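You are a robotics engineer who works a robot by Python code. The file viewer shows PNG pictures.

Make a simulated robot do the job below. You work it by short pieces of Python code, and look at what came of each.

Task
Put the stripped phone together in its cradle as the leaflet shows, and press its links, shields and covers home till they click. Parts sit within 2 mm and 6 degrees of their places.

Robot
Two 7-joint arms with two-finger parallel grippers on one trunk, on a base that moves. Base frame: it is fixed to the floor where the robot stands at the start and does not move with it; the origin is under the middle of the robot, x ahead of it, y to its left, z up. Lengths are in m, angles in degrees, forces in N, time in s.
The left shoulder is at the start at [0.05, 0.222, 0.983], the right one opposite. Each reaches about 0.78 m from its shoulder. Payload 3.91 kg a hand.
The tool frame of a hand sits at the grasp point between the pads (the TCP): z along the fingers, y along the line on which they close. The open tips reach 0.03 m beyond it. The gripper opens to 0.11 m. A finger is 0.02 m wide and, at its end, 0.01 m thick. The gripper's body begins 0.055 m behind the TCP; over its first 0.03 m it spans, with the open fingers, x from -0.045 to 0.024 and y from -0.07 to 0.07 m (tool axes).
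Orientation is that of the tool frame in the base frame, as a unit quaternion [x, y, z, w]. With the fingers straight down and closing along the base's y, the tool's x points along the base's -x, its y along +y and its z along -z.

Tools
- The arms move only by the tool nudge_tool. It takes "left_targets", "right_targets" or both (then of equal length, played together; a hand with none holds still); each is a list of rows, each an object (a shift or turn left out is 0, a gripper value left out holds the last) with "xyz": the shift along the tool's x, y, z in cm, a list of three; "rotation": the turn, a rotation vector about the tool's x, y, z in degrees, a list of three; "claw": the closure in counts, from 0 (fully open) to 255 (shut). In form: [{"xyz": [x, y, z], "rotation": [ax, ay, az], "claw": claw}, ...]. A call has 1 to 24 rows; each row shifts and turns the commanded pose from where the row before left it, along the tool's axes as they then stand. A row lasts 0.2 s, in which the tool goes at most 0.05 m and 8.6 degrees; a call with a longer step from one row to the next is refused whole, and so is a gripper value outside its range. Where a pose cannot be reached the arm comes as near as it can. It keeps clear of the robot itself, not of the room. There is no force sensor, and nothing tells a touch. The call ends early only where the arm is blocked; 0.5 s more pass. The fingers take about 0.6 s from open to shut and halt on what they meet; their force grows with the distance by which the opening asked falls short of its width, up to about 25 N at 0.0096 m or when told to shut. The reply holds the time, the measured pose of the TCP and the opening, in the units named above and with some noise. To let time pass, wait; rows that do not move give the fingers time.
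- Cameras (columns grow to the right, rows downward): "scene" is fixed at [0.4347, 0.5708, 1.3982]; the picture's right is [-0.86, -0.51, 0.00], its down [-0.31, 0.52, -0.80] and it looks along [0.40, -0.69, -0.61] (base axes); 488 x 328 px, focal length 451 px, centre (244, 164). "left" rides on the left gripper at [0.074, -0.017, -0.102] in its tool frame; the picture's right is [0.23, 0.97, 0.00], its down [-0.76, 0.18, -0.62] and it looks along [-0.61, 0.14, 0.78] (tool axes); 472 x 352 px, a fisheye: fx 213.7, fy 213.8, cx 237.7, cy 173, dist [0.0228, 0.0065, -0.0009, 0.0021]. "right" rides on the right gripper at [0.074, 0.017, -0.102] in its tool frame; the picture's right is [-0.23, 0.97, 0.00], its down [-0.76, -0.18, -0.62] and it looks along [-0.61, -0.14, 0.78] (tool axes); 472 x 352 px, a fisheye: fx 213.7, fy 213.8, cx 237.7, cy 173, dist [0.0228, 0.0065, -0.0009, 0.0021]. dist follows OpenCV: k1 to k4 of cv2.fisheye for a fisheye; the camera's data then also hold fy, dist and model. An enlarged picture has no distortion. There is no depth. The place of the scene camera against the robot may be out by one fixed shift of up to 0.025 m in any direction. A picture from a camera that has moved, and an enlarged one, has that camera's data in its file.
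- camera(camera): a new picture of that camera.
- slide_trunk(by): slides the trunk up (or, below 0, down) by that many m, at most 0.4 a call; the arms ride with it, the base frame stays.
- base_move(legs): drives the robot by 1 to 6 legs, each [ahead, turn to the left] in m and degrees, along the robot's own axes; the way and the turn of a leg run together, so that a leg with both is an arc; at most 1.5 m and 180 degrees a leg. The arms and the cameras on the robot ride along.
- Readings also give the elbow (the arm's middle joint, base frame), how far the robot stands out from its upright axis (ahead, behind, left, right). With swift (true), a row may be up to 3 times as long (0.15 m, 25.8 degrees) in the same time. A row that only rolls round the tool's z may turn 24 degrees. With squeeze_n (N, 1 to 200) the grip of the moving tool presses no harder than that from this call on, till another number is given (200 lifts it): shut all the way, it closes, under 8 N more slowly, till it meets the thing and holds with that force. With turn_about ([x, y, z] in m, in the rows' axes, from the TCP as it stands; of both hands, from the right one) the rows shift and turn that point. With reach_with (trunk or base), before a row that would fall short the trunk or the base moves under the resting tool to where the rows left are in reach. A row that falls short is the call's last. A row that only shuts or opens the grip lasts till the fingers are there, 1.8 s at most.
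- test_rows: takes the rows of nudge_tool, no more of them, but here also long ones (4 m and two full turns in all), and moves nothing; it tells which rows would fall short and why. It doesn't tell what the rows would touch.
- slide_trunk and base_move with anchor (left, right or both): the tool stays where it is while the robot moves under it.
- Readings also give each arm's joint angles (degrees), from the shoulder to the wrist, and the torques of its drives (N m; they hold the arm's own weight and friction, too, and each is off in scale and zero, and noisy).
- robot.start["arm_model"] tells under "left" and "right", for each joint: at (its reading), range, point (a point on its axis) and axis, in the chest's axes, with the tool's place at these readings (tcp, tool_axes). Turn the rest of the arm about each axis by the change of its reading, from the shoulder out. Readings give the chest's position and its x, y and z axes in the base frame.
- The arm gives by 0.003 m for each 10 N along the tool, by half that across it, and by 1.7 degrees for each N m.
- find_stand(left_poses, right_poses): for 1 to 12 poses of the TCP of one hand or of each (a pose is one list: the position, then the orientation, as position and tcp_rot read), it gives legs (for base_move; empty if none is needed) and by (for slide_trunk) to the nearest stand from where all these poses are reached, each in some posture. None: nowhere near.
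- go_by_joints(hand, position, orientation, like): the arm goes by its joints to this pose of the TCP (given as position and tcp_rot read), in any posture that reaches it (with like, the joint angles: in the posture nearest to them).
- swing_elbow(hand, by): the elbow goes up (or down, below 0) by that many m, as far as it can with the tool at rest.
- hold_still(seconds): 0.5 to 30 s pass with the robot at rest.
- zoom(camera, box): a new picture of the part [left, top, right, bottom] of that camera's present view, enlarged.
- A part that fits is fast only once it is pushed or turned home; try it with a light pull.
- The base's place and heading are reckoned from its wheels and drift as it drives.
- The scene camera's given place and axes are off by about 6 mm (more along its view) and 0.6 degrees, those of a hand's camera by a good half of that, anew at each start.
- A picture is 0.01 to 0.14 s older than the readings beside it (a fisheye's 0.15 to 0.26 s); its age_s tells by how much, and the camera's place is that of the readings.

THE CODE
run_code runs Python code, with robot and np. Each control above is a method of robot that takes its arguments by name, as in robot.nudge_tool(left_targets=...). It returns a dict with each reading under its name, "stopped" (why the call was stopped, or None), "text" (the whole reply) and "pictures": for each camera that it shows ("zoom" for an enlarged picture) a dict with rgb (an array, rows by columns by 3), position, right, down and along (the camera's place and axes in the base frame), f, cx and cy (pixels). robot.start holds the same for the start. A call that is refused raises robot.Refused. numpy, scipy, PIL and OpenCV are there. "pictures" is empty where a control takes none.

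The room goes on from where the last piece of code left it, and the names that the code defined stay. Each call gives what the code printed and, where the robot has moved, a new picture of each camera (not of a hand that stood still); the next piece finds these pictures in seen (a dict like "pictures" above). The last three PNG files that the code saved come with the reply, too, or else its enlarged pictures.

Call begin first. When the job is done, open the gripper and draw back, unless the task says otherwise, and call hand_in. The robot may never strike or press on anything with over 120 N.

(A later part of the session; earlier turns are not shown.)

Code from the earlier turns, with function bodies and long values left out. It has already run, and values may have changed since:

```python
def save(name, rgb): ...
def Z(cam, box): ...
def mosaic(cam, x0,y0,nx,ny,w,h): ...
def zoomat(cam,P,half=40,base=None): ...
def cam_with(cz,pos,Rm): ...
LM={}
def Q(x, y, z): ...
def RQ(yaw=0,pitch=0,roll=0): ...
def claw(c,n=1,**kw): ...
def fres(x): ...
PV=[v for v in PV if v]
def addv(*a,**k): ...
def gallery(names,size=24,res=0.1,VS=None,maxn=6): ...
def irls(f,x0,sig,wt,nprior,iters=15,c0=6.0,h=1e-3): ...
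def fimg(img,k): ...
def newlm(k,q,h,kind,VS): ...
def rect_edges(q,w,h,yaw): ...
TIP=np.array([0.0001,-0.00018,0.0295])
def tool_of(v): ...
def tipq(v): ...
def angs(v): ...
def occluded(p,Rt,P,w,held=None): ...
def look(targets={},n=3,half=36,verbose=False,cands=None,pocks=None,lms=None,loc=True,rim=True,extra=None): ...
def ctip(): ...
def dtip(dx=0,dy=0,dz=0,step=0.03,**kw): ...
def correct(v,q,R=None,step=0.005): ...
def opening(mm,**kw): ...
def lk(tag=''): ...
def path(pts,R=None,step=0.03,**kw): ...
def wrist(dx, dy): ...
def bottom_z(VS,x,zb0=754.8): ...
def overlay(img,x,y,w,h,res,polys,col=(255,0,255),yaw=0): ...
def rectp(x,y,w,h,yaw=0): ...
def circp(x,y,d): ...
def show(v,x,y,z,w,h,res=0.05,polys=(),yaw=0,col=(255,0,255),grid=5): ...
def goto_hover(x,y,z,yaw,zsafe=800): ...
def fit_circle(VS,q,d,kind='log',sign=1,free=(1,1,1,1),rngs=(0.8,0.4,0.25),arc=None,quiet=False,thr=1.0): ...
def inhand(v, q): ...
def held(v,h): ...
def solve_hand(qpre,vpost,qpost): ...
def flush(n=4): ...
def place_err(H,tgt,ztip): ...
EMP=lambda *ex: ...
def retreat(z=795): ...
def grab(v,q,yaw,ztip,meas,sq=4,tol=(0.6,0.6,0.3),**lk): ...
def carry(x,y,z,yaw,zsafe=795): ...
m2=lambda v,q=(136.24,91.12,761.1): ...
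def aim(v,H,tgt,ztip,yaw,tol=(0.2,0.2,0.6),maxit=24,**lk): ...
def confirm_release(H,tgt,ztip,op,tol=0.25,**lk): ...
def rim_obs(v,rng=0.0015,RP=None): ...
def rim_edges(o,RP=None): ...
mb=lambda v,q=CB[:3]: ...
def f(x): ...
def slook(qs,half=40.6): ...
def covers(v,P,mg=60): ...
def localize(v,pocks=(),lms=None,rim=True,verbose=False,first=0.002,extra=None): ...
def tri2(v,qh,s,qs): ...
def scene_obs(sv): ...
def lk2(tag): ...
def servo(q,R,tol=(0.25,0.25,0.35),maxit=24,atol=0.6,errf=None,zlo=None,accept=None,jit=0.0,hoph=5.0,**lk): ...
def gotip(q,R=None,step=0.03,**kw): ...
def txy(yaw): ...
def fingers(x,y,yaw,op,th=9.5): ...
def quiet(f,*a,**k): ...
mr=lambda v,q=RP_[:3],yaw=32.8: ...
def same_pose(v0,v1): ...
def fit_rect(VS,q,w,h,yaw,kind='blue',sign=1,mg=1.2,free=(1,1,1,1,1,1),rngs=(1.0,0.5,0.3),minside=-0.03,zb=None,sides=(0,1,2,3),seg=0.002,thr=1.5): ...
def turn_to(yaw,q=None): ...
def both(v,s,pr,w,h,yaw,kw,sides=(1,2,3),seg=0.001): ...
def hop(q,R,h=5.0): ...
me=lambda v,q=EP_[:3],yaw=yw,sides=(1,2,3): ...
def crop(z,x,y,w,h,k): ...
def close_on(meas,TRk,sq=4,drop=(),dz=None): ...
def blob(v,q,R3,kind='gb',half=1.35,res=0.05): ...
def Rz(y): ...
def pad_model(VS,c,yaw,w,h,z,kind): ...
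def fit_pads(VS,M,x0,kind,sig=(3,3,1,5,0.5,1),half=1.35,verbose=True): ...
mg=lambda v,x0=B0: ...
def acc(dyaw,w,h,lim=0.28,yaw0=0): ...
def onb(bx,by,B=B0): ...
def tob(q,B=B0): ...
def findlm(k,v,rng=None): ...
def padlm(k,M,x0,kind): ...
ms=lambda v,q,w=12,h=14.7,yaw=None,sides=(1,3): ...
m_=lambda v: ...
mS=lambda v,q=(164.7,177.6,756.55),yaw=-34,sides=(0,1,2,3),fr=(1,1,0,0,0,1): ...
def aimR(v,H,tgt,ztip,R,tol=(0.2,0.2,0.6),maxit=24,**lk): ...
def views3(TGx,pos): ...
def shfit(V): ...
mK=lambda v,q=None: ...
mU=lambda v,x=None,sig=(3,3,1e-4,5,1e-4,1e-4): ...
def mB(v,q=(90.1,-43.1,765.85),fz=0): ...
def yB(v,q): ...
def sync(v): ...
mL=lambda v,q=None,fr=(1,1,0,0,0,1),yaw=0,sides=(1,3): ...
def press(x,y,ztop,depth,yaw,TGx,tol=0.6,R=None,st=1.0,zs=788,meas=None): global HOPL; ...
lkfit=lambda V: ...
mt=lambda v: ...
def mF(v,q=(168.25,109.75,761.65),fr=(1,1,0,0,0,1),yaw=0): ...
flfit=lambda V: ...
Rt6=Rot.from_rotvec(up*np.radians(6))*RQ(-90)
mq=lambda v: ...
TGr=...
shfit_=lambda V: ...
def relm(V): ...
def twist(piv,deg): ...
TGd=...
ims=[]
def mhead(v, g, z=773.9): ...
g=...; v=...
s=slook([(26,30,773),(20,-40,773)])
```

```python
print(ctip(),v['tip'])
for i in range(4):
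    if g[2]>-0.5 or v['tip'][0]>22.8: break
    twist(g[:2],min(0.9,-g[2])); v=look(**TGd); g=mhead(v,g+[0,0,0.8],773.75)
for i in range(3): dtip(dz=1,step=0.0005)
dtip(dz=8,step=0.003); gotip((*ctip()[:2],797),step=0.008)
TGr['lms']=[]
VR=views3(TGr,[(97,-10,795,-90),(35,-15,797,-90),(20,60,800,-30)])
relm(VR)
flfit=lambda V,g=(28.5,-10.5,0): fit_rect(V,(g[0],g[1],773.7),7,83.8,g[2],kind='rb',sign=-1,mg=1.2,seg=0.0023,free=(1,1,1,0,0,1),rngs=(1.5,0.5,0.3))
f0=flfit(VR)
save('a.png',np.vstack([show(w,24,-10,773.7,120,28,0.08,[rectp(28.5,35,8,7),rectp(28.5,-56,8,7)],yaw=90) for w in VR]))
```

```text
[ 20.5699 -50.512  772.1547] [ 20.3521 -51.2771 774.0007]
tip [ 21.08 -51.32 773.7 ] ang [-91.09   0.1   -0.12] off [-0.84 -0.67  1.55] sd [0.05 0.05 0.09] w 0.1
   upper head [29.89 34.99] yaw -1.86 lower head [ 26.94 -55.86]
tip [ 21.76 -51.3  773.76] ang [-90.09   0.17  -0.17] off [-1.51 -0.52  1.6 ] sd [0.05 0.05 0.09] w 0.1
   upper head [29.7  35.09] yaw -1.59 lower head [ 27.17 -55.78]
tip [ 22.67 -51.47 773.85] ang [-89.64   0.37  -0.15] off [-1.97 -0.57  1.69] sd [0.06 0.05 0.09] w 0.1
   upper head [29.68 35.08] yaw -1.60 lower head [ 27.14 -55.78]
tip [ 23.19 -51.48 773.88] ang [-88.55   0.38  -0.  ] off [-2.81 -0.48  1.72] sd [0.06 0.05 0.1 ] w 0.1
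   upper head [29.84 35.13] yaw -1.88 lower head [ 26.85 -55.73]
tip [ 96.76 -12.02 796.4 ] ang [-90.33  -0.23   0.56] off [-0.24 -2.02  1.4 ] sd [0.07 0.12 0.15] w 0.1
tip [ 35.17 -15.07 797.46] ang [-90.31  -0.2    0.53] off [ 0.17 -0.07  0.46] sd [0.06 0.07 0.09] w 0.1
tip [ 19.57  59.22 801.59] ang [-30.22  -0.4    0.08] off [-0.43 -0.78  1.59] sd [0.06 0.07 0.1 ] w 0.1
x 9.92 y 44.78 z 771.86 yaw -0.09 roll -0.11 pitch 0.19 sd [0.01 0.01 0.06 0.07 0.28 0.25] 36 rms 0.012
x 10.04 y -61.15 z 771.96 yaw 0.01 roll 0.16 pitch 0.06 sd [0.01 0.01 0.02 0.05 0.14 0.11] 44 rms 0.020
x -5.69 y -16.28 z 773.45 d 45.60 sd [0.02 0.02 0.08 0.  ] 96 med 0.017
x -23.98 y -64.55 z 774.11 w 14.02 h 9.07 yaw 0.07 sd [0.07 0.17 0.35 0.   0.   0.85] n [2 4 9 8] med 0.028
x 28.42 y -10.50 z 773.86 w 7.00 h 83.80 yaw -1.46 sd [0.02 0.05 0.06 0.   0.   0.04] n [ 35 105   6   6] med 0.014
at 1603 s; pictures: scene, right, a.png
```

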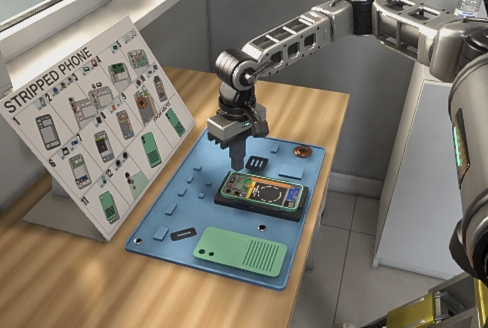

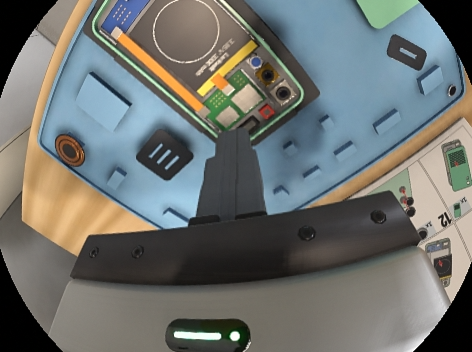

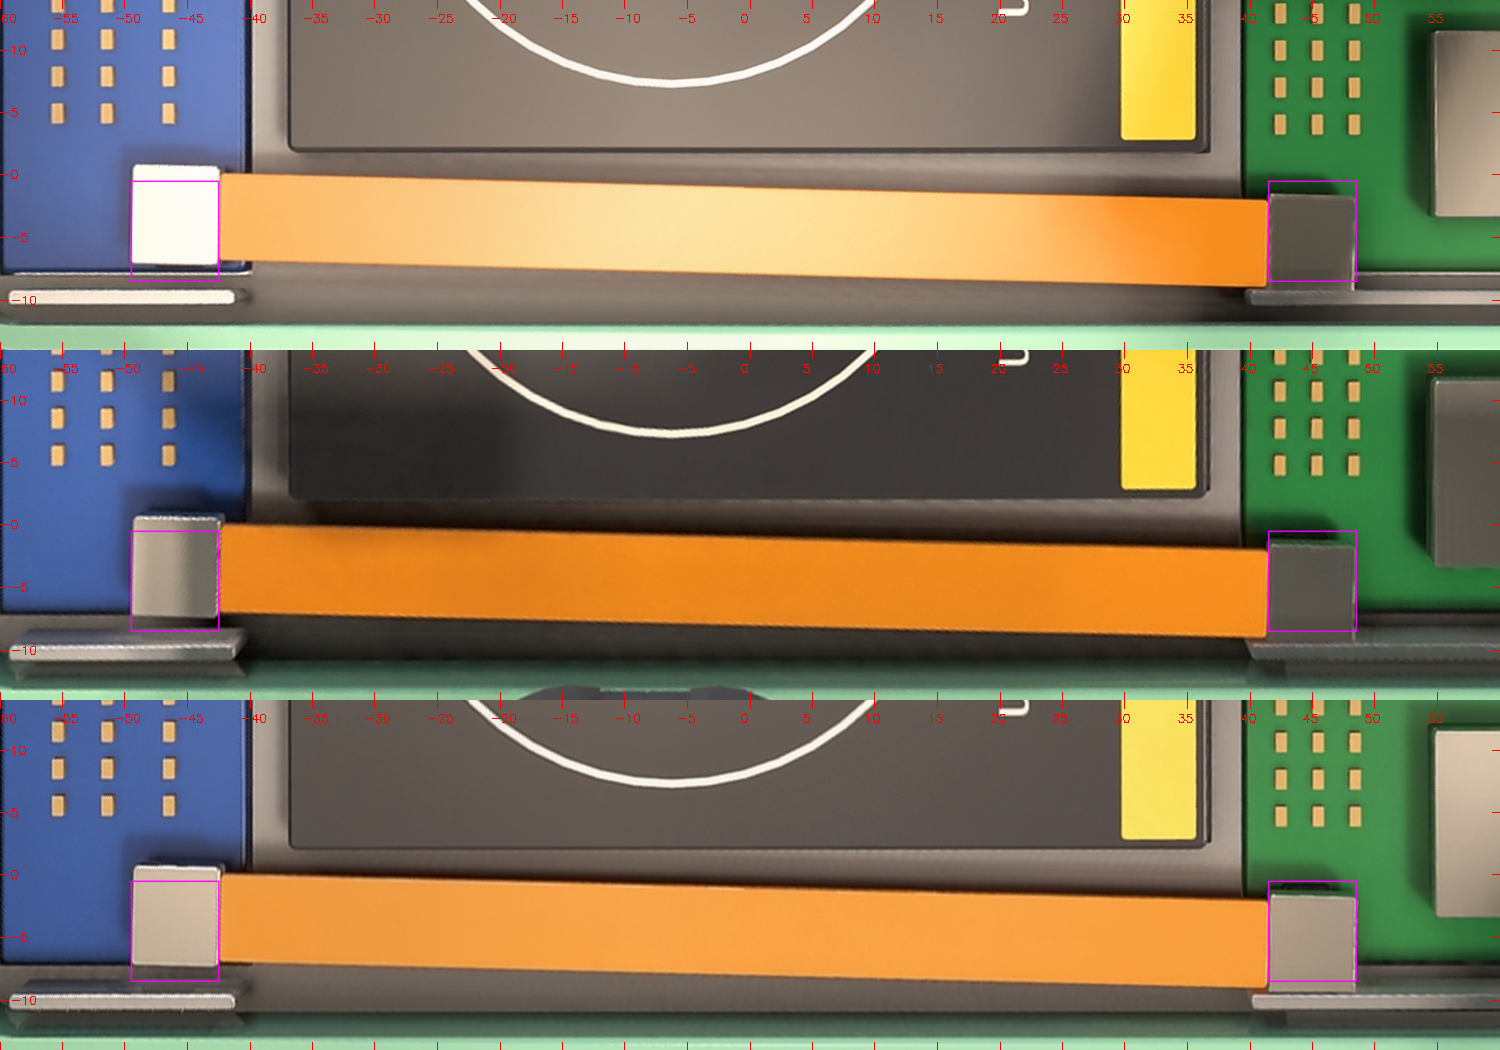

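```python
TGq=dict(targets={'m':(28,-5,774),'f':(20,-52,773),'b':(-6,-16,773.5),'k':(-26,-62,774),'c':(-26,62,774),'l':(-30,25,775)},n=0,pocks=[],lms=['bc','sb'])
mq=lambda v: fit_rect([v],(28.45,-10.5,773.8),7,83.8,-1.46,kind='rb',sign=-1,mg=1.2,seg=0.0023,free=(1,1,0,0,0,1),minside=-9,rngs=(1.2,0.5,0.3),sides=(1,2,3))[[0,1,5]]
v=press(19.6,34,774.8,3.2,-90,TGq,R=Rt6,meas=mq)
for i in range(4): dtip(dz=1,step=0.001)
dtip(dz=6,step=0.003)
TGq=dict(targets={'m':(28,-10,774),'g':(20,32,773),'b':(-6,-16,773.5),'k':(-26,-62,774),'l':(-30,25,775),'f':(12,-60,772)},n=0,pocks=[],lms=['bc','mb'])
v=press(18.6,-56,774.8,3.2,-90,TGq,R=Rt6,meas=mq)
for i in range(4): dtip(dz=1,step=0.001)
dtip(dz=6,step=0.003); gotip((*ctip()[:2],797),step=0.008)
VR=views3(TGr,[(97,-10,795,-90),(35,-15,797,-90),(20,60,800,-30),(8,110,800,0)])
relm(VR); f1=flfit(VR,(28.45,-10.5,-1.4)); shfit_(VR); fit_rect(VR,(4.0,26.4,774.3),8,11,0,kind='rb',sign=-1,mg=1,seg=0.0015,free=(1,1,1,0,0,1),rngs=(1.2,0.5,0.3))
save('a.png',show(VR[1],0,0,773.7,164,84,0.11,[rectp(28.5,35,8,7),rectp(28.5,-56,8,7)],yaw=90))
```

```text
tip [ 19.14  34.3  789.12] ang [-90.53   5.72   0.43] off [-0.46  0.3   1.12] sd [0.06 0.05 0.1 ] w 0.1
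tip [ 20.3   34.05 777.52] ang [-90.55   5.67   0.35] off [ 0.7   0.05 -1.28] sd [0.06 0.05 0.09] w 0.1
tip [ 19.32  33.69 777.54] ang [-90.57   5.68   0.37] off [ 0.66 -0.01 -1.26] sd [0.06 0.05 0.09] w 0.1
  ok after 1 e [-0.28 -0.31  0.24] a [0.23 0.44 0.61]
  cz 777.8 tip [ 19.35  33.7  777.54] F~3 ang [-90.6   5.7   0.4] [ 28.46 -10.52  -1.61]
  cz 776.8 tip [ 19.31  33.72 776.43] F~3 ang [-90.5   5.6   0.4] [ 28.47 -10.47  -1.41]
  cz 775.8 tip [ 19.29  33.67 775.43] F~3 ang [-90.5   5.7   0.4] [ 28.42 -10.5   -1.37]
  cz 774.8 tip [ 19.28  33.71 774.81] F~4 ang [-90.6   5.7   0.4] [ 28.46 -10.65  -1.31]
  cz 773.8 tip [ 19.28  33.72 774.64] F~7 ang [-90.6   5.6   0.4] [ 28.44 -10.7   -1.24]
  cz 772.8 tip [ 19.27  33.73 774.58] F~10 ang [-90.6   5.6   0.4] [ 28.43 -10.7   -1.21]
  cz 771.8 tip [ 19.26  33.73 774.58] F~13 ang [-90.6   5.6   0.4] [ 28.45 -10.7   -1.21]
tip [ 18.34 -56.03 787.67] ang [-90.53   5.74   0.33] off [-0.26 -0.03 -0.33] sd [0.06 0.04 0.11] w 0.1
tip [ 19.17 -55.67 777.97] ang [-90.55   5.75   0.44] off [ 0.57  0.33 -0.83] sd [0.06 0.04 0.11] w 0.1
  ok after 0 e [0.57 0.33 0.67] a [0.15 0.48 0.59]
  cz 777.8 tip [ 19.19 -55.68 776.94] F~-0 ang [-90.5   5.6   0.4] [ 28.45 -10.48  -1.4 ]
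  cz 776.8 tip [ 19.15 -55.67 775.95] F~-0 ang [-90.5   5.7   0.3] [ 28.43 -10.47  -1.46]
  cz 775.8 tip [ 19.18 -55.65 775.03] F~0 ang [-90.5   5.7   0.4] [ 28.41 -10.44  -1.53]
  cz 774.8 tip [ 19.17 -55.66 774.7 ] F~2 ang [-90.5   5.7   0.4] [ 28.41 -10.3   -1.73]
  cz 773.8 tip [ 19.16 -55.66 774.63] F~5 ang [-90.5   5.7   0.4] [ 28.42 -10.28  -1.74]
  cz 772.8 tip [ 19.15 -55.71 774.54] F~8 ang [-90.5   5.6   0.7] [ 28.41 -10.29  -1.78]
  cz 771.8 tip [ 19.13 -55.67 774.62] F~12 ang [-90.5   5.6   0.5] [ 28.43 -10.32  -1.72]
tip [ 98.06 -10.09 794.64] ang [-90.49  -0.23   0.47] off [ 1.06 -0.09 -0.36] sd [0.07 0.12 0.15] w 0.1
tip [ 37.09 -15.75 796.8 ] ang [-90.42  -0.19   0.58] off [ 2.09 -0.75 -0.2 ] sd [0.06 0.07 0.09] w 0.1
tip [ 20.4   59.38 799.86] ang [-30.28  -0.49   0.09] off [ 0.4  -0.62 -0.14] sd [0.06 0.07 0.1 ] w 0.1
tip [  9.46 109.81 801.28] ang [-0.69 -0.45 -0.33] off [ 1.46 -0.19  1.28] sd [0.09 0.07 0.2 ] w 0.1
x 9.98 y 44.83 z 771.70 yaw -0.15 roll -0.10 pitch -0.03 sd [0.01 0.01 0.05 0.06 0.27 0.24] 48 rms 0.007
x 10.02 y -61.14 z 771.93 yaw -0.04 roll -0.00 pitch 0.07 sd [0.01 0.01 0.02 0.04 0.14 0.1 ] 44 rms 0.020
x -5.68 y -16.32 z 773.37 d 45.60 sd [0.02 0.02 0.08 0.  ] 96 med 0.016
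x -24.06 y -64.58 z 774.04 w 14.02 h 9.07 yaw 0.41 sd [0.07 0.17 0.35 0.   0.   0.88] n [2 4 9 8] med 0.050
x 28.45 y -10.48 z 773.83 w 7.00 h 83.80 yaw -1.48 sd [0.02 0.05 0.06 0.   0.   0.03] n [ 35 118   6   6] med 0.020
x -1.03 y 49.82 z 773.61 w 18.00 h 16.00 yaw -0.15 sd [0.05 0.05 0.17 0.   0.   0.33] n [ 2 24  9 27] med 0.019
x 19.99 y 50.81 z 773.49 w 15.00 h 12.00 yaw 0.14 sd [0.04 0.05 0.14 0.   0.   0.47] n [ 5 20  0 28] med 0.011
x 4.09 y 26.49 z 773.93 w 8.00 h 11.00 yaw 0.45 sd [0.08 0.06 0.29 0.   0.   0.85] n [ 0 15  4  8] med 0.018
at 1645 s; pictures: scene, right, a.png
```

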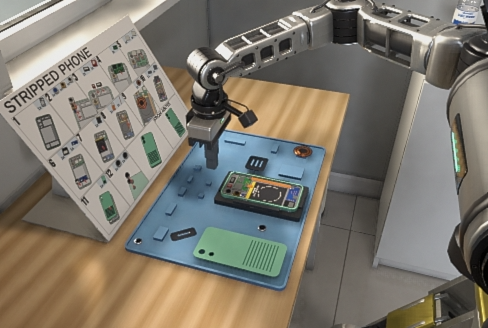

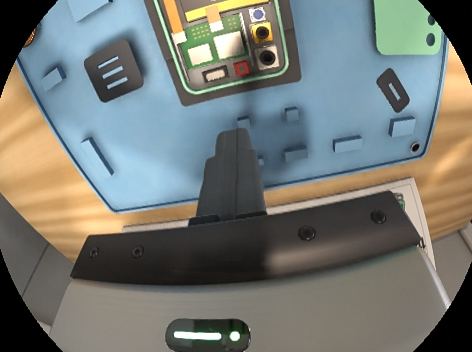

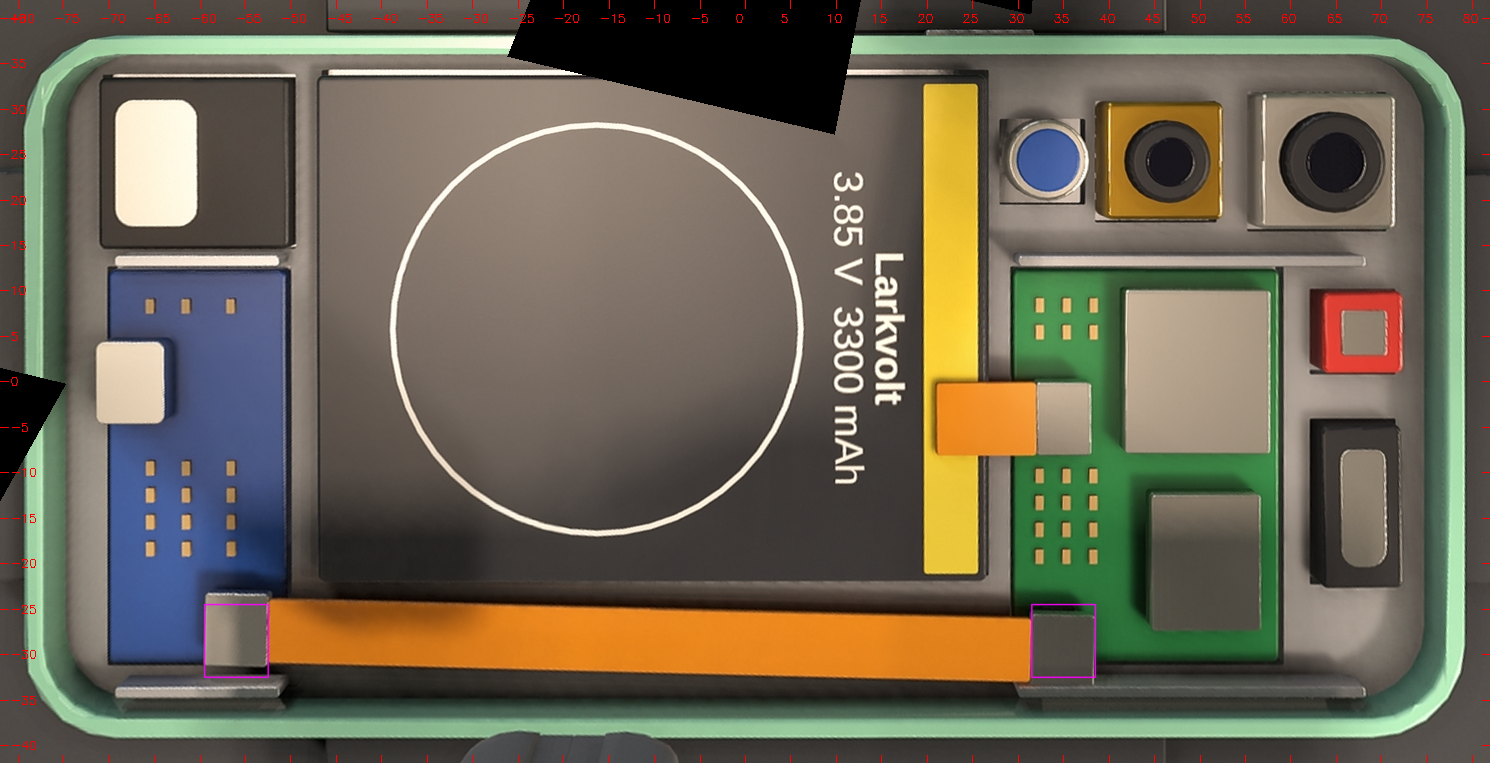

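```python
opening(52)
gotip((100,0,805),RQ(-45),step=0.015); gotip((173.6,-48.8,800),RQ(-90),step=0.015)
TR=dict(targets={'p':(173.6,-48.8,762),'a':(36,-60,776),'b':(36,20,776),'c':(97,40,762)},n=0,pocks=[],lms=['coil'])
flush(1); va=look(verbose=True,**TR); sync(va)
gotip((173.6,-48.8,778),step=0.008); flush(1); v=look(verbose=True,**TR)
VS_=[w for w in PV if covers(w,Q(173.6,-48.8,762),60)]; print(len(VS_))
save('a.png',np.hstack([show(w,173.6,-48.8,762,60,60,0.11,[circp(173.6,-48.8,44)]) for w in (VS_[:1]+[va,v])]))
save('b.png',mosaic('scene',70,100,2,2,60,60))
```

```text
shift [ 0.7   0.69 -0.3 ] edges  lm {'coil': 0.01}
tip [175.32 -49.04 800.66] ang [-90.23  -0.37   0.57] off [ 1.72 -0.24  0.66] sd [0.24 0.07 0.55] w 52.0
shift [ 0.53 -0.1   0.06] edges  lm {'coil': 0.0}
tip [172.55 -49.22 777.54] ang [-90.25  -0.26   0.58] off [-1.05 -0.42 -0.46] sd [0.28 0.07 0.53] w 52.0
1
at 1652 s; pictures: scene, right, a.png, b.png
```

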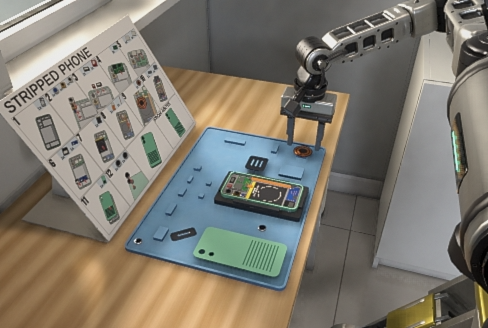

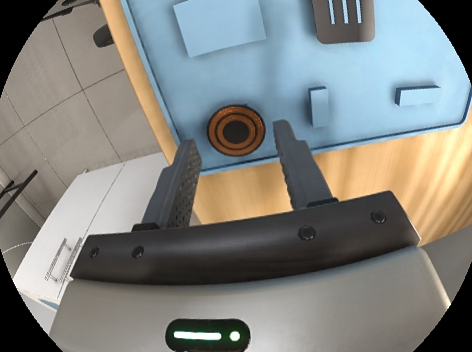

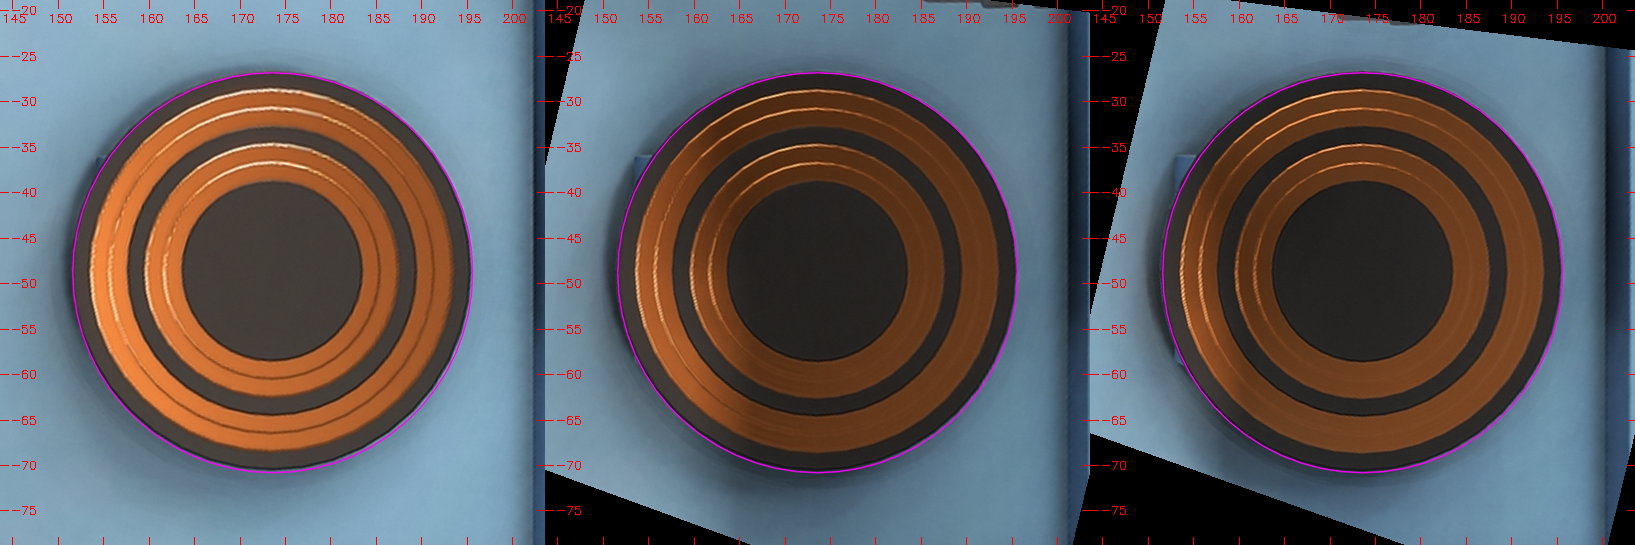

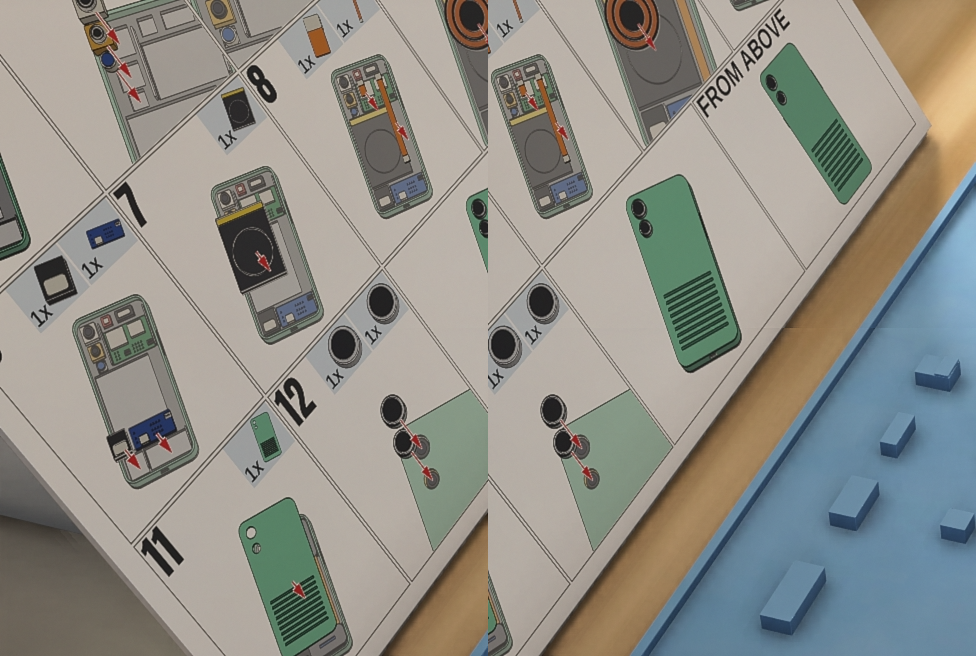

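```python
for w in (VS_[0],va,v):
    a=fit_circle([w],(173.6,-48.8,761.8),44,kind='blue',sign=1,free=(1,1,0,1),arc=np.arange(-105,106,7.5))
    b=fit_circle([w],(173.6,-48.8,762.1),40,kind='rb',sign=-1,free=(1,1,0,1),arc=np.arange(0,360,7.5))
def mC(v,q=(173.6,-48.8,761.8),fz=1):
    return fit_circle([v],q,44,kind='log',sign=1,free=(1,1,fz,0),arc=np.r_[np.arange(-100,101,5)],rngs=(1.0,0.5,0.25))
def mC2(v,q=(173.6,-48.8,762.1),fz=1):
    return fit_circle([v],q,40,kind='rb',sign=-1,free=(1,1,fz,0),arc=np.arange(0,360,7.5),rngs=(0.9,0.5,0.25))
for w in (VS_[0],va,v): mC(w); mC2(w)
raw=[zoomat('right',Q(x,y,762),14,cam_with(v['c'],v['o'],v['R']))['rgb'] for x,y in((154,-48),(173,-68),(173,-29))]
save('a.png',np.hstack(raw))
```

```text
x 173.49 y -48.60 z 761.80 d 43.64 sd [0.05 0.03 0.   0.07] 29 med 0.013
x 173.51 y -48.56 z 762.10 d 39.76 sd [0.03 0.03 0.   0.04] 48 med 0.022
x 173.51 y -48.66 z 761.80 d 43.69 sd [0.05 0.03 0.   0.07] 29 med 0.012
x 173.49 y -48.61 z 762.10 d 39.87 sd [0.02 0.02 0.   0.03] 48 med 0.020
x 173.52 y -48.66 z 761.80 d 43.79 sd [0.05 0.03 0.   0.07] 29 med 0.014
x 173.47 y -48.63 z 762.10 d 39.92 sd [0.02 0.02 0.   0.03] 48 med 0.016
x 173.87 y -48.70 z 760.88 d 44.00 sd [0.14 0.03 0.3  0.  ] 41 med 0.017
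x 173.86 y -48.62 z 760.93 d 40.00 sd [0.07 0.03 0.19 0.  ] 47 med 0.021
x 173.77 y -48.75 z 761.33 d 44.00 sd [0.14 0.03 0.24 0.  ] 41 med 0.011
x 173.72 y -48.67 z 761.56 d 40.00 sd [0.06 0.03 0.14 0.  ] 48 med 0.021
x 173.63 y -48.71 z 761.69 d 44.00 sd [0.15 0.03 0.2  0.  ] 41 med 0.010
x 173.61 y -48.66 z 761.83 d 40.00 sd [0.07 0.03 0.12 0.  ] 48 med 0.016
at 1652 s; pictures: a.png
```

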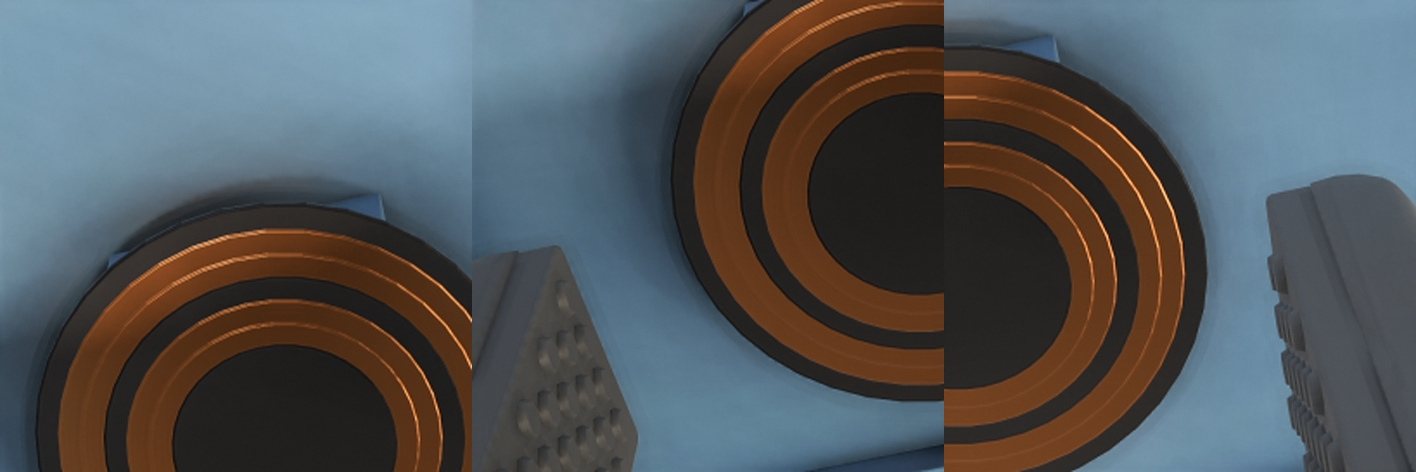

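```python
def mC2(v,q=(173.6,-48.7,762.1),fz=1):
    return fit_circle([v],q,39.87,kind='rb',sign=-1,free=(1,1,fz,0),arc=np.arange(0,360,7.5),rngs=(0.9,0.5,0.25))
TR=dict(targets={'p':(173.6,-48.8,762)},n=0,pocks=[],lms=['coil'],rim=False)
efC=lambda v: v['tip']-(quiet(mC2,v)[0][:3]+[0,0,-1.9])
opening(49.5); sync(v); gotip((173.5,-48.65,766),RQ(-90),step=0.004); v=look(**TR); gotip(v['ctip']-efC(v)+[0,0,0.6],step=0.002); HOPL=0.7
v=servo((0,0,0),RQ(-90),errf=efC,tol=(0.5,0.4,0.35),hoph=3,maxit=16,**TR)
c0=mC2(v); s=slook([(173.6,-48.8,762)])
r=claw(255,squeeze_n=2); print(r['right_width'])
v1=look(**TR); c1=mC2(v1); s1=slook([(173.6,-48.8,762)])
H=inhand(v1,c1[:3]); print((H-TIP)*1000,(inhand(v,c0[:3])-TIP)*1000)
save('a.png',np.vstack([np.hstack([show(w,173.6,-48.8,762,64,60,0.13,[circp(*c0[:2],43.8)]) for w in ws]) for ws in((v,v1),(s,s1))]))
```

```text
tip [174.35 -48.17 764.03] ang [-90.29  -0.32   0.49] off [ 0.85  0.48 -1.97] sd [0.29 0.08 0.52] w 49.3
tip [172.64 -48.76 760.72] ang [-90.27  -0.34   0.52] off [-0.65  0.45 -0.88] sd [0.31 0.08 0.51] w 49.3
m2 a 130 tip [173.94 -47.74 761.08] ang [-90.36  -0.03   0.04] off [-0.01  1.27 -0.32] sd [0.3  0.09 0.52] w 49.3
tip [173.31 -49.9  760.58] ang [-90.38   0.01  -0.08] off [0.   0.36 0.17] sd [0.3  0.08 0.52] w 49.3
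tip [172.83 -48.91 760.75] ang [-90.21  -0.03  -0.02] off [-0.18  0.41  0.34] sd [0.3  0.08 0.52] w 49.3
  ok after 3 e [-0.26 -0.39 -0.09] a [ 0.03 -0.02  0.2 ]
x 173.09 y -48.52 z 762.73 d 39.87 sd [0.06 0.03 0.1  0.  ] 48 med 0.013
0.0437
tip [172.73 -48.59 760.61] ang [-90.2   -0.03  -0.03] off [-0.27  0.73  0.2 ] sd [0.3  0.08 0.52] w 43.7
x 172.94 y -48.54 z 763.02 d 39.87 sd [0.08 0.03 0.12 0.  ] 48 med 0.086
[-0.2034  0.0468 -2.3996] [-0.263   0.3857 -1.9858]
at 1663 s; pictures: scene, right, a.png
```

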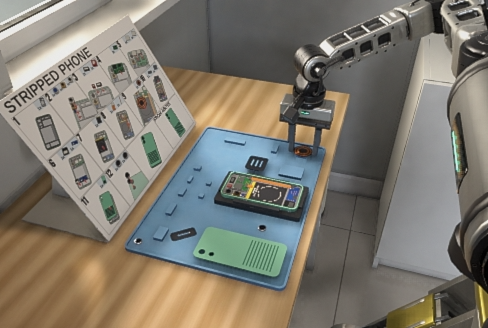

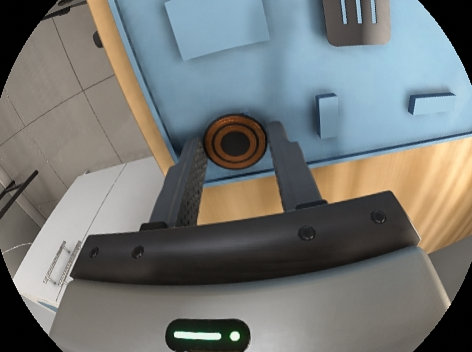

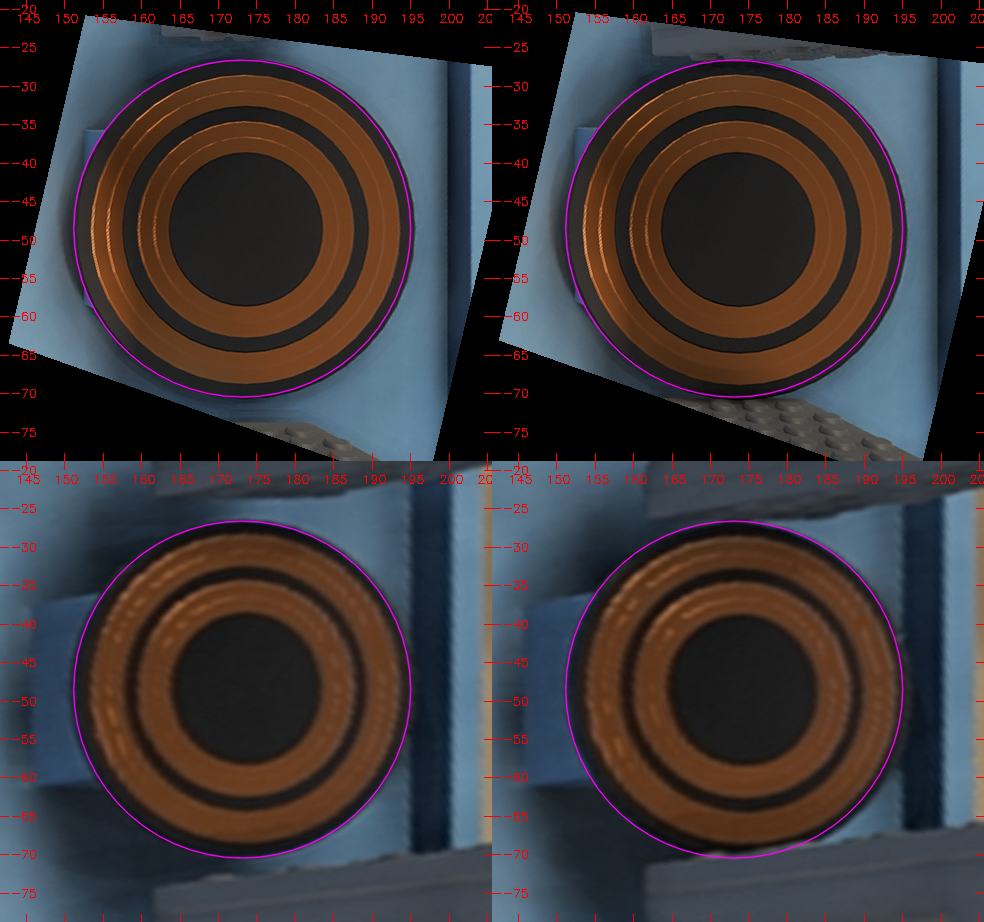

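```python
LM.pop('coil'); tg=np.array([-5.85,-16.15]); sync(v1)
carry(-6,-16,788,-90,zsafe=800)
TG=dict(targets={'p':None,'g':(15,34,773),'f':(15,-60,773),'k':(-26,-62,774),'c':(-26,62,774),'l':(-36,-10,776)},n=0,pocks=[],lms=['mb','sb'])
flush(1); v=look(verbose=True,**TG); sync(v)
q=held(v,H); print(q); c=mC2(v,q)
s=slook([q])
save('a.png',np.hstack([show(w,*q,70,70,0.11,[circp(*q[:2],39.87)]) for w in(v,s)]))
```

```text
shift [ 0.5  -0.42  0.33] edges b:13/0.01 l:35/-0.02 r:16/-0.02 t:10/-0.03 lm {'mb': 0.02}
tip [ -5.39 -16.59 786.75] ang [-90.3    0.04   0.3 ] off [ 0.61 -0.59 -1.25] sd [0.05 0.05 0.07] w 43.7
[ -5.1839 -16.5557 789.1529]
x -5.13 y -16.55 z 789.04 d 39.87 sd [0.07 0.03 0.11 0.  ] 48 med 0.057
at 1670 s; pictures: scene, right, a.png
```

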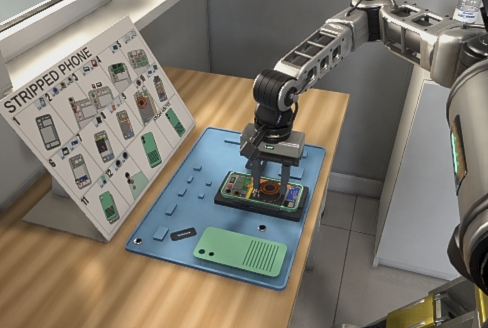

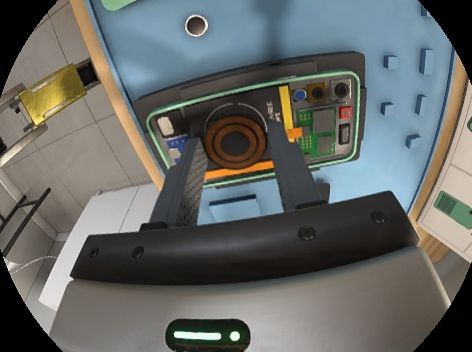

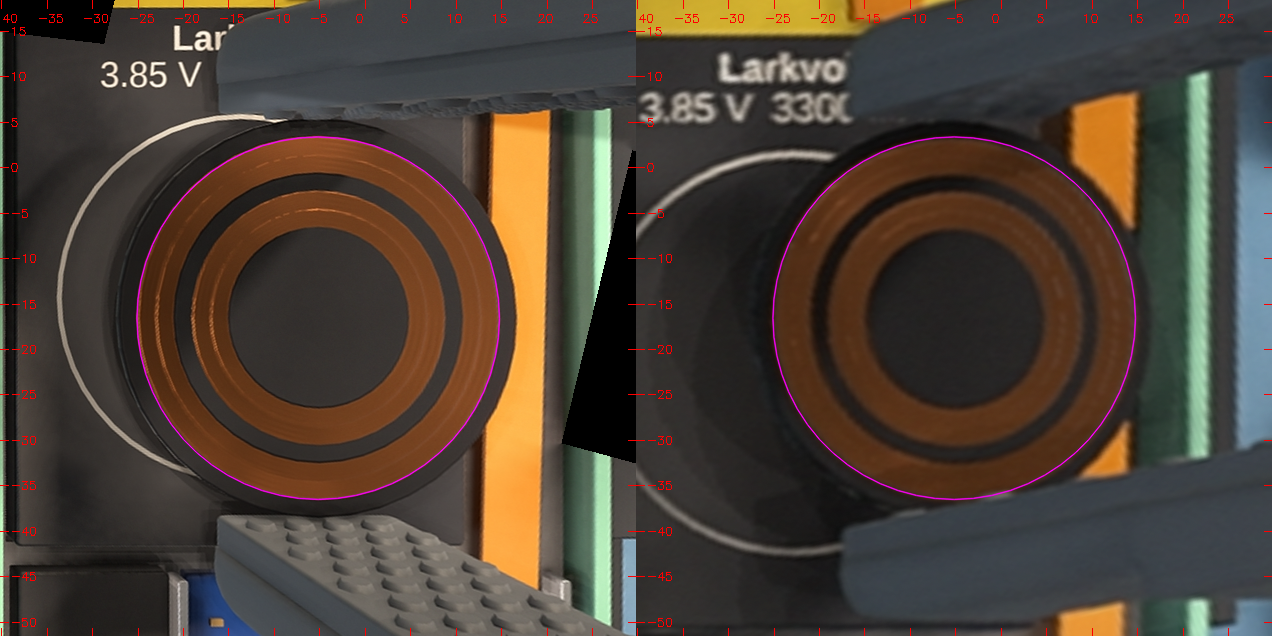

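```python
H=inhand(v,c[:3]); HOPL=1.0
v=aim(v,H,tg,774.6,-90,tol=(0.3,0.3,0.5),atol=0.9,maxit=24,**TG)
c=mC2(v,held(v,H))
if v['ok']:
    opening(47.5); v=look(**TG); c=mC2(v,(*tg,774.6))
    retreat(797); v2=look(**TG); c=fit_circle([v,v2],c[:3],39.87,kind='rb',sign=-1,free=(1,1,1,0),arc=np.arange(0,360,7.5))
    save('a.png',np.hstack([show(w,*tg,773.6,70,70,0.11,[circp(*tg,43.8)]) for w in(v,v2)]))
```

```text
tip [ -6.1  -15.78 775.57] ang [-90.34   0.03   0.38] off [0.01 0.41 0.47] sd [0.05 0.05 0.07] w 43.7
tip [ -6.11 -15.77 774.53] ang [-90.31   0.1    0.3 ] off [0.   0.82 0.4 ] sd [0.05 0.05 0.07] w 43.7
m0 a 337 tip [ -5.84 -16.5  774.61] ang [-89.81  -0.11  -0.17] off [0.27 0.29 0.45] sd [0.05 0.05 0.07] w 43.7
  ok after 2 e [ 0.26 -0.29  0.01] a [ 0.15 -0.14 -0.19]
x -5.78 y -16.46 z 777.18 d 39.87 sd [0.08 0.03 0.12 0.  ] 48 med 0.085
tip [ -5.79 -16.5  774.63] ang [-89.82  -0.12  -0.17] off [0.32 0.3  0.47] sd [0.05 0.05 0.07] w 47.5
x -5.60 y -16.44 z 774.31 d 39.87 sd [0.06 0.03 0.11 0.  ] 48 med 0.012
tip [ -7.1  -16.57 798.18] ang [-89.85  -0.14  -0.17] off [-0.99  0.23  1.18] sd [0.05 0.06 0.08] w 47.5
x -5.64 y -16.43 z 774.33 d 39.87 sd [0.05 0.02 0.08 0.  ] 96 med 0.016
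at 1680 s; pictures: scene, right, a.png
```

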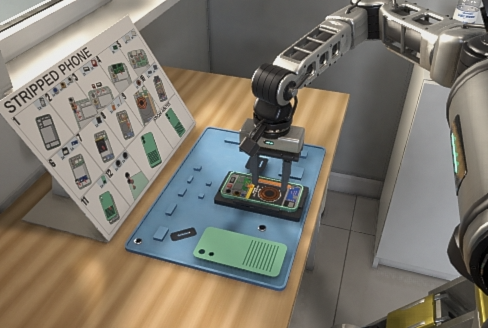

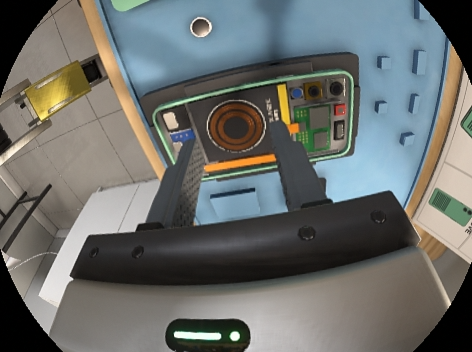

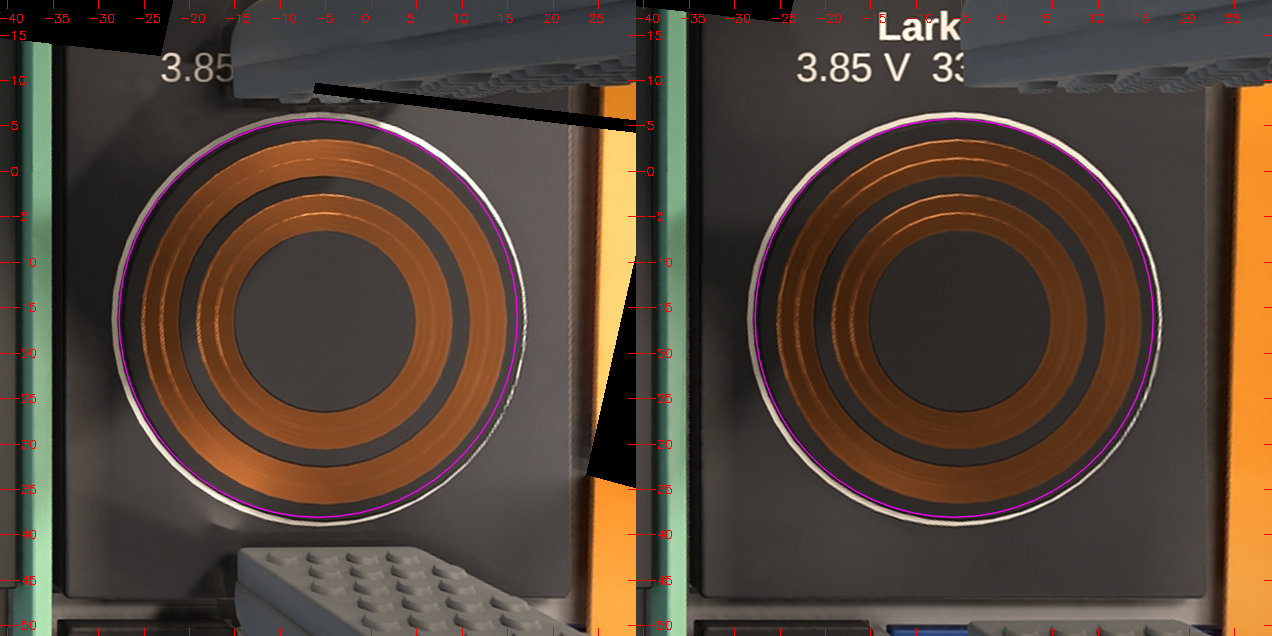

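```python
LM.pop('bc'); LM['cl']=dict(P=Q(*c[:3]),circ=(39.87,'rb',-1))
claw(255,squeeze_n=20)
TGc=dict(targets={'p':(-15,-16,774),'g':(15,34,773),'k':(-26,-62,774),'c':(-26,62,774),'l':(-36,-10,776)},n=0,pocks=[],lms=['mb'])
mc=lambda v: fit_circle([v],(-5.64,-16.43,774.33),39.87,kind='rb',sign=-1,free=(1,1,0,0),arc=np.arange(70,290,7.5))[:2]
v=press(-5.7,-16.4,774.3,3,-90,TGc,tol=1.0,meas=mc)
for i in range(4): dtip(dz=1,step=0.001)
dtip(dz=6,step=0.003); gotip((*ctip()[:2],797),step=0.008)
TGr['targets']={'g':(24,50,773),'f':(24,-60,773),'f2':(-14,-60,774),'b':(-6,-16,773.5),'c':(-16,58,774),'l':(-10,30,773)}
VR=views3(TGr,[(90,50,797,-90),(85,-50,797,-90),(20,40,800,0),(10,10,800,-45)])
c=fit_circle(VR,c[:3],39.87,kind='rb',sign=-1,free=(1,1,1,0),arc=np.arange(0,360,7.5)); LM['cl']['P']=Q(*c[:3])
save('a.png',np.hstack([show(w,10,49,774.6,60,50,0.08,[rectp(10,49,48.5,43.8)]) for w in (VR[0],VR[2])]))
save('b.png',np.hstack([show(w,10,-61,774.6,60,34,0.08,[rectp(10,-61,48.5,22)]) for w in (VR[1],VR[3])]))
```

```text
tip [ -7.07 -16.58 788.9 ] ang [-90.28   0.04   0.37] off [-1.37 -0.18  0.9 ] sd [0.05 0.05 0.08] w 0.0
tip [ -4.98 -15.72 777.52] ang [-90.28   0.01   0.34] off [ 0.72  0.68 -0.78] sd [0.05 0.05 0.07] w 0.0
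  ok after 0 e [0.72 0.68 0.72] a [-0.09  0.33  0.28]
  cz 777.3 tip [ -4.96 -15.62 776.01] F~-2 ang [-90.4   0.    0.2] [ -5.64 -16.37]
  cz 776.3 tip [ -4.99 -15.6  776.05] F~2 ang [-90.4   0.1   0.2] [ -5.65 -16.37]
  cz 775.3 tip [ -4.43 -15.44 774.56] F~0 ang [-90.3   0.    0.4] [ -5.6  -16.45]
  cz 774.3 tip [ -4.58 -15.75 774.46] F~3 ang [-90.3   0.1   0.5] [ -5.71 -16.46]
  cz 773.3 tip [ -4.52 -15.97 774.33] F~6 ang [-90.3   0.    0.4] [ -5.75 -16.46]
  cz 772.3 tip [ -4.54 -15.97 774.26] F~9 ang [-90.3   0.    0.4] [ -5.8  -16.46]
  cz 771.3 tip [ -4.58 -15.97 774.26] F~12 ang [-90.3   0.    0.4] [ -5.83 -16.45]
tip [ 91.41  49.65 797.01] ang [-90.35  -0.41   0.44] off [ 1.41 -0.35  0.01] sd [0.07 0.11 0.16] w 0.0
tip [ 85.79 -49.62 795.81] ang [-90.32  -0.4    0.43] off [ 0.79  0.38 -1.19] sd [0.08 0.11 0.15] w 0.0
tip [ 21.72  39.83 800.12] ang [-0.54 -0.39 -0.09] off [ 1.72 -0.17  0.12] sd [0.05 0.14 0.15] w 0.0
tip [ 10.95   9.87 799.32] ang [-45.46  -0.43   0.06] off [ 0.95 -0.13 -0.68] sd [0.06 0.07 0.09] w 0.0
x -5.77 y -16.24 z 774.27 d 39.87 sd [0.01 0.02 0.04 0.  ] 138 med 0.045
at 1706 s; pictures: scene, right, a.png, b.png
```

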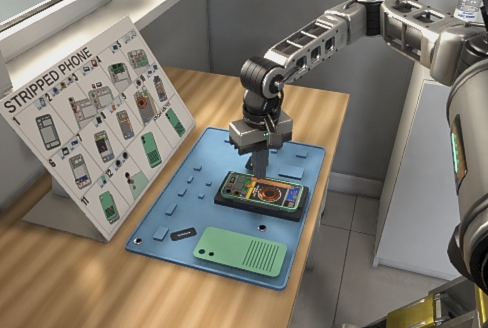

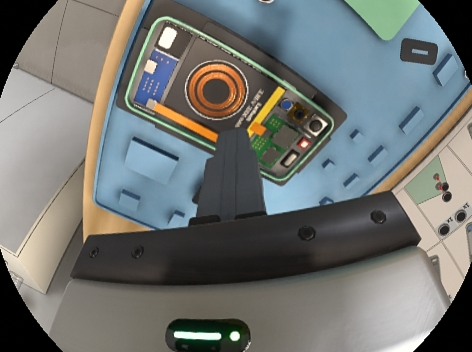

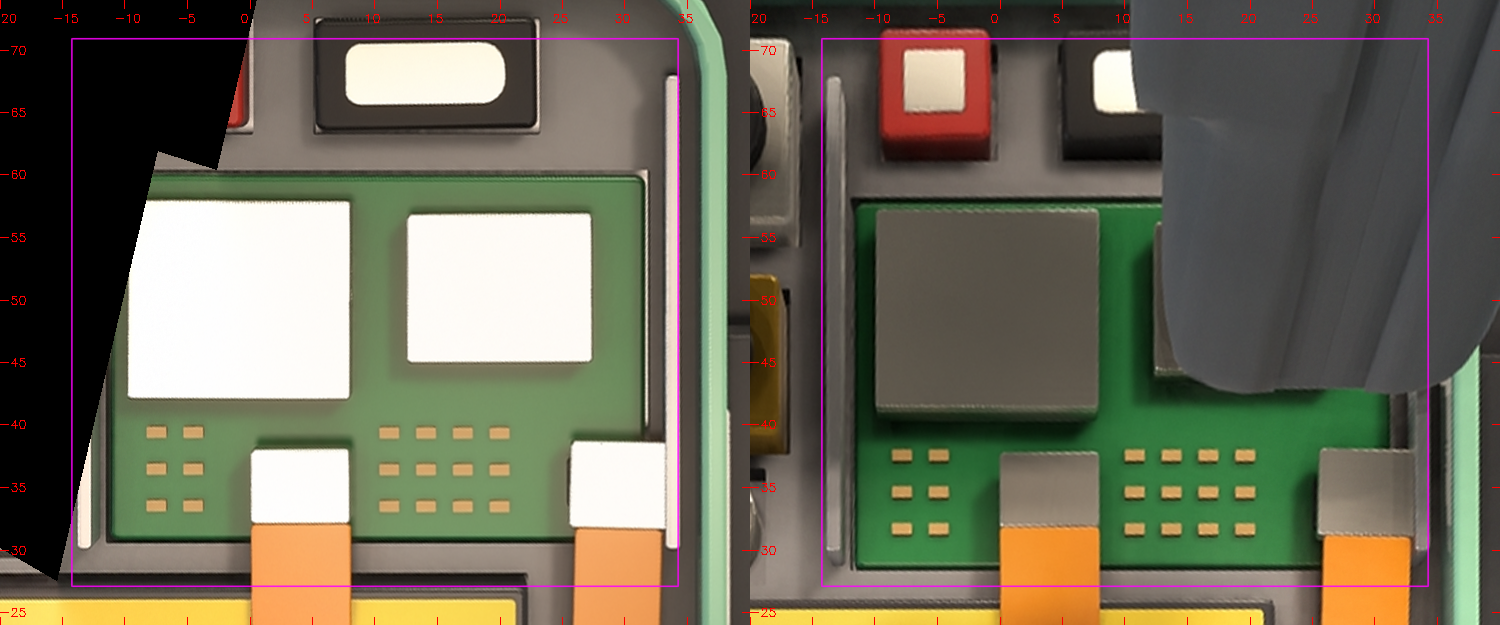

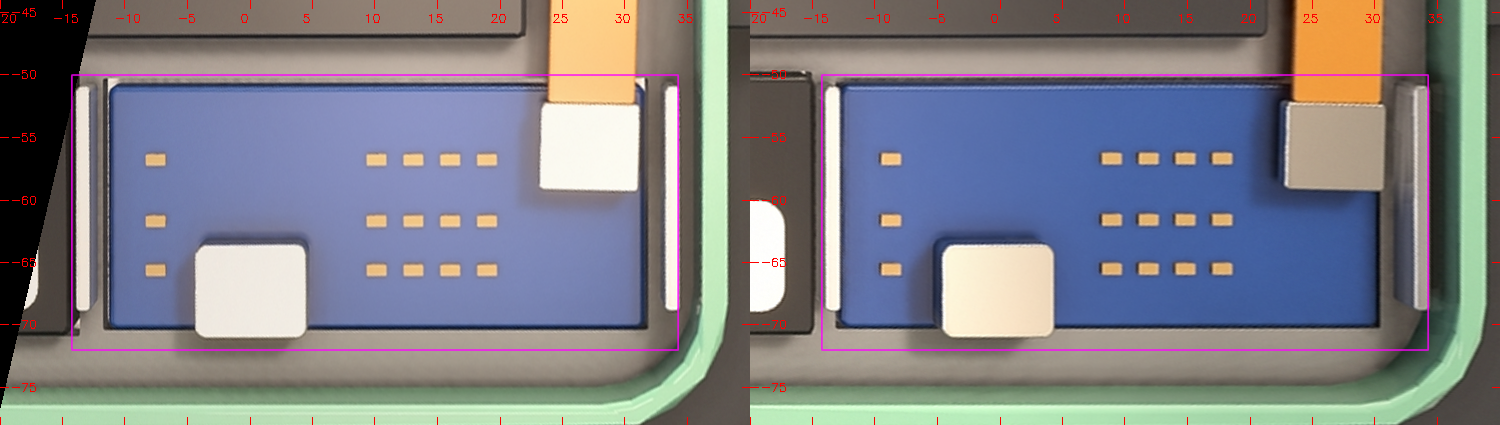

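```python
opening(52)
gotip((97.15,39.6,800),RQ(-90),step=0.015); gotip((97.15,39.6,779),step=0.008)
TR=dict(targets={'p':(97.15,39.6,761.7),'a':(30,-55,775),'b':(24,60,775),'c':(15,15,773)},n=0,pocks=[],lms=['mb','sb'])
flush(1); v=look(verbose=True,**TR); sync(v)
V2_=[w for w in PV if covers(w,Q(-143.6,111.45,755),60)]
save('a.png',np.hstack([show(v,97.15,39.6,761.7,60,56,0.09,[rectp(97.15,39.62,48.5,43.8)]),np.vstack([show(w,-143.6,111.45,755.1,60,28,0.09,[rectp(-143.6,111.45,48.5,22,-50.8)],yaw=-50.8) for w in V2_[:2]])]))
save('b.png',np.hstack([Z('scene',[118,66,178,126])['rgb'],Z('scene',[110,90,160,140])['rgb']]))
raw=[zoomat('right',Q(x,y,761),14,cam_with(v['c'],v['o'],v['R']))['rgb'] for x,y in((75,40),(78,20))]
save('c.png',np.hstack(raw))
```

```text
shift [ 0.34 -0.45 -0.87] edges b:8/-0.03 r:34/-0.01 t:3/0.03 lm {'mb': 0.03, 'sb': 0.04}
tip [ 98.67  39.76 778.99] ang [-90.4   -0.32   0.38] off [ 1.52  0.16 -0.01] sd [0.06 0.1  0.14] w 51.7
at 1711 s; pictures: scene, right, a.png, b.png, c.png
```

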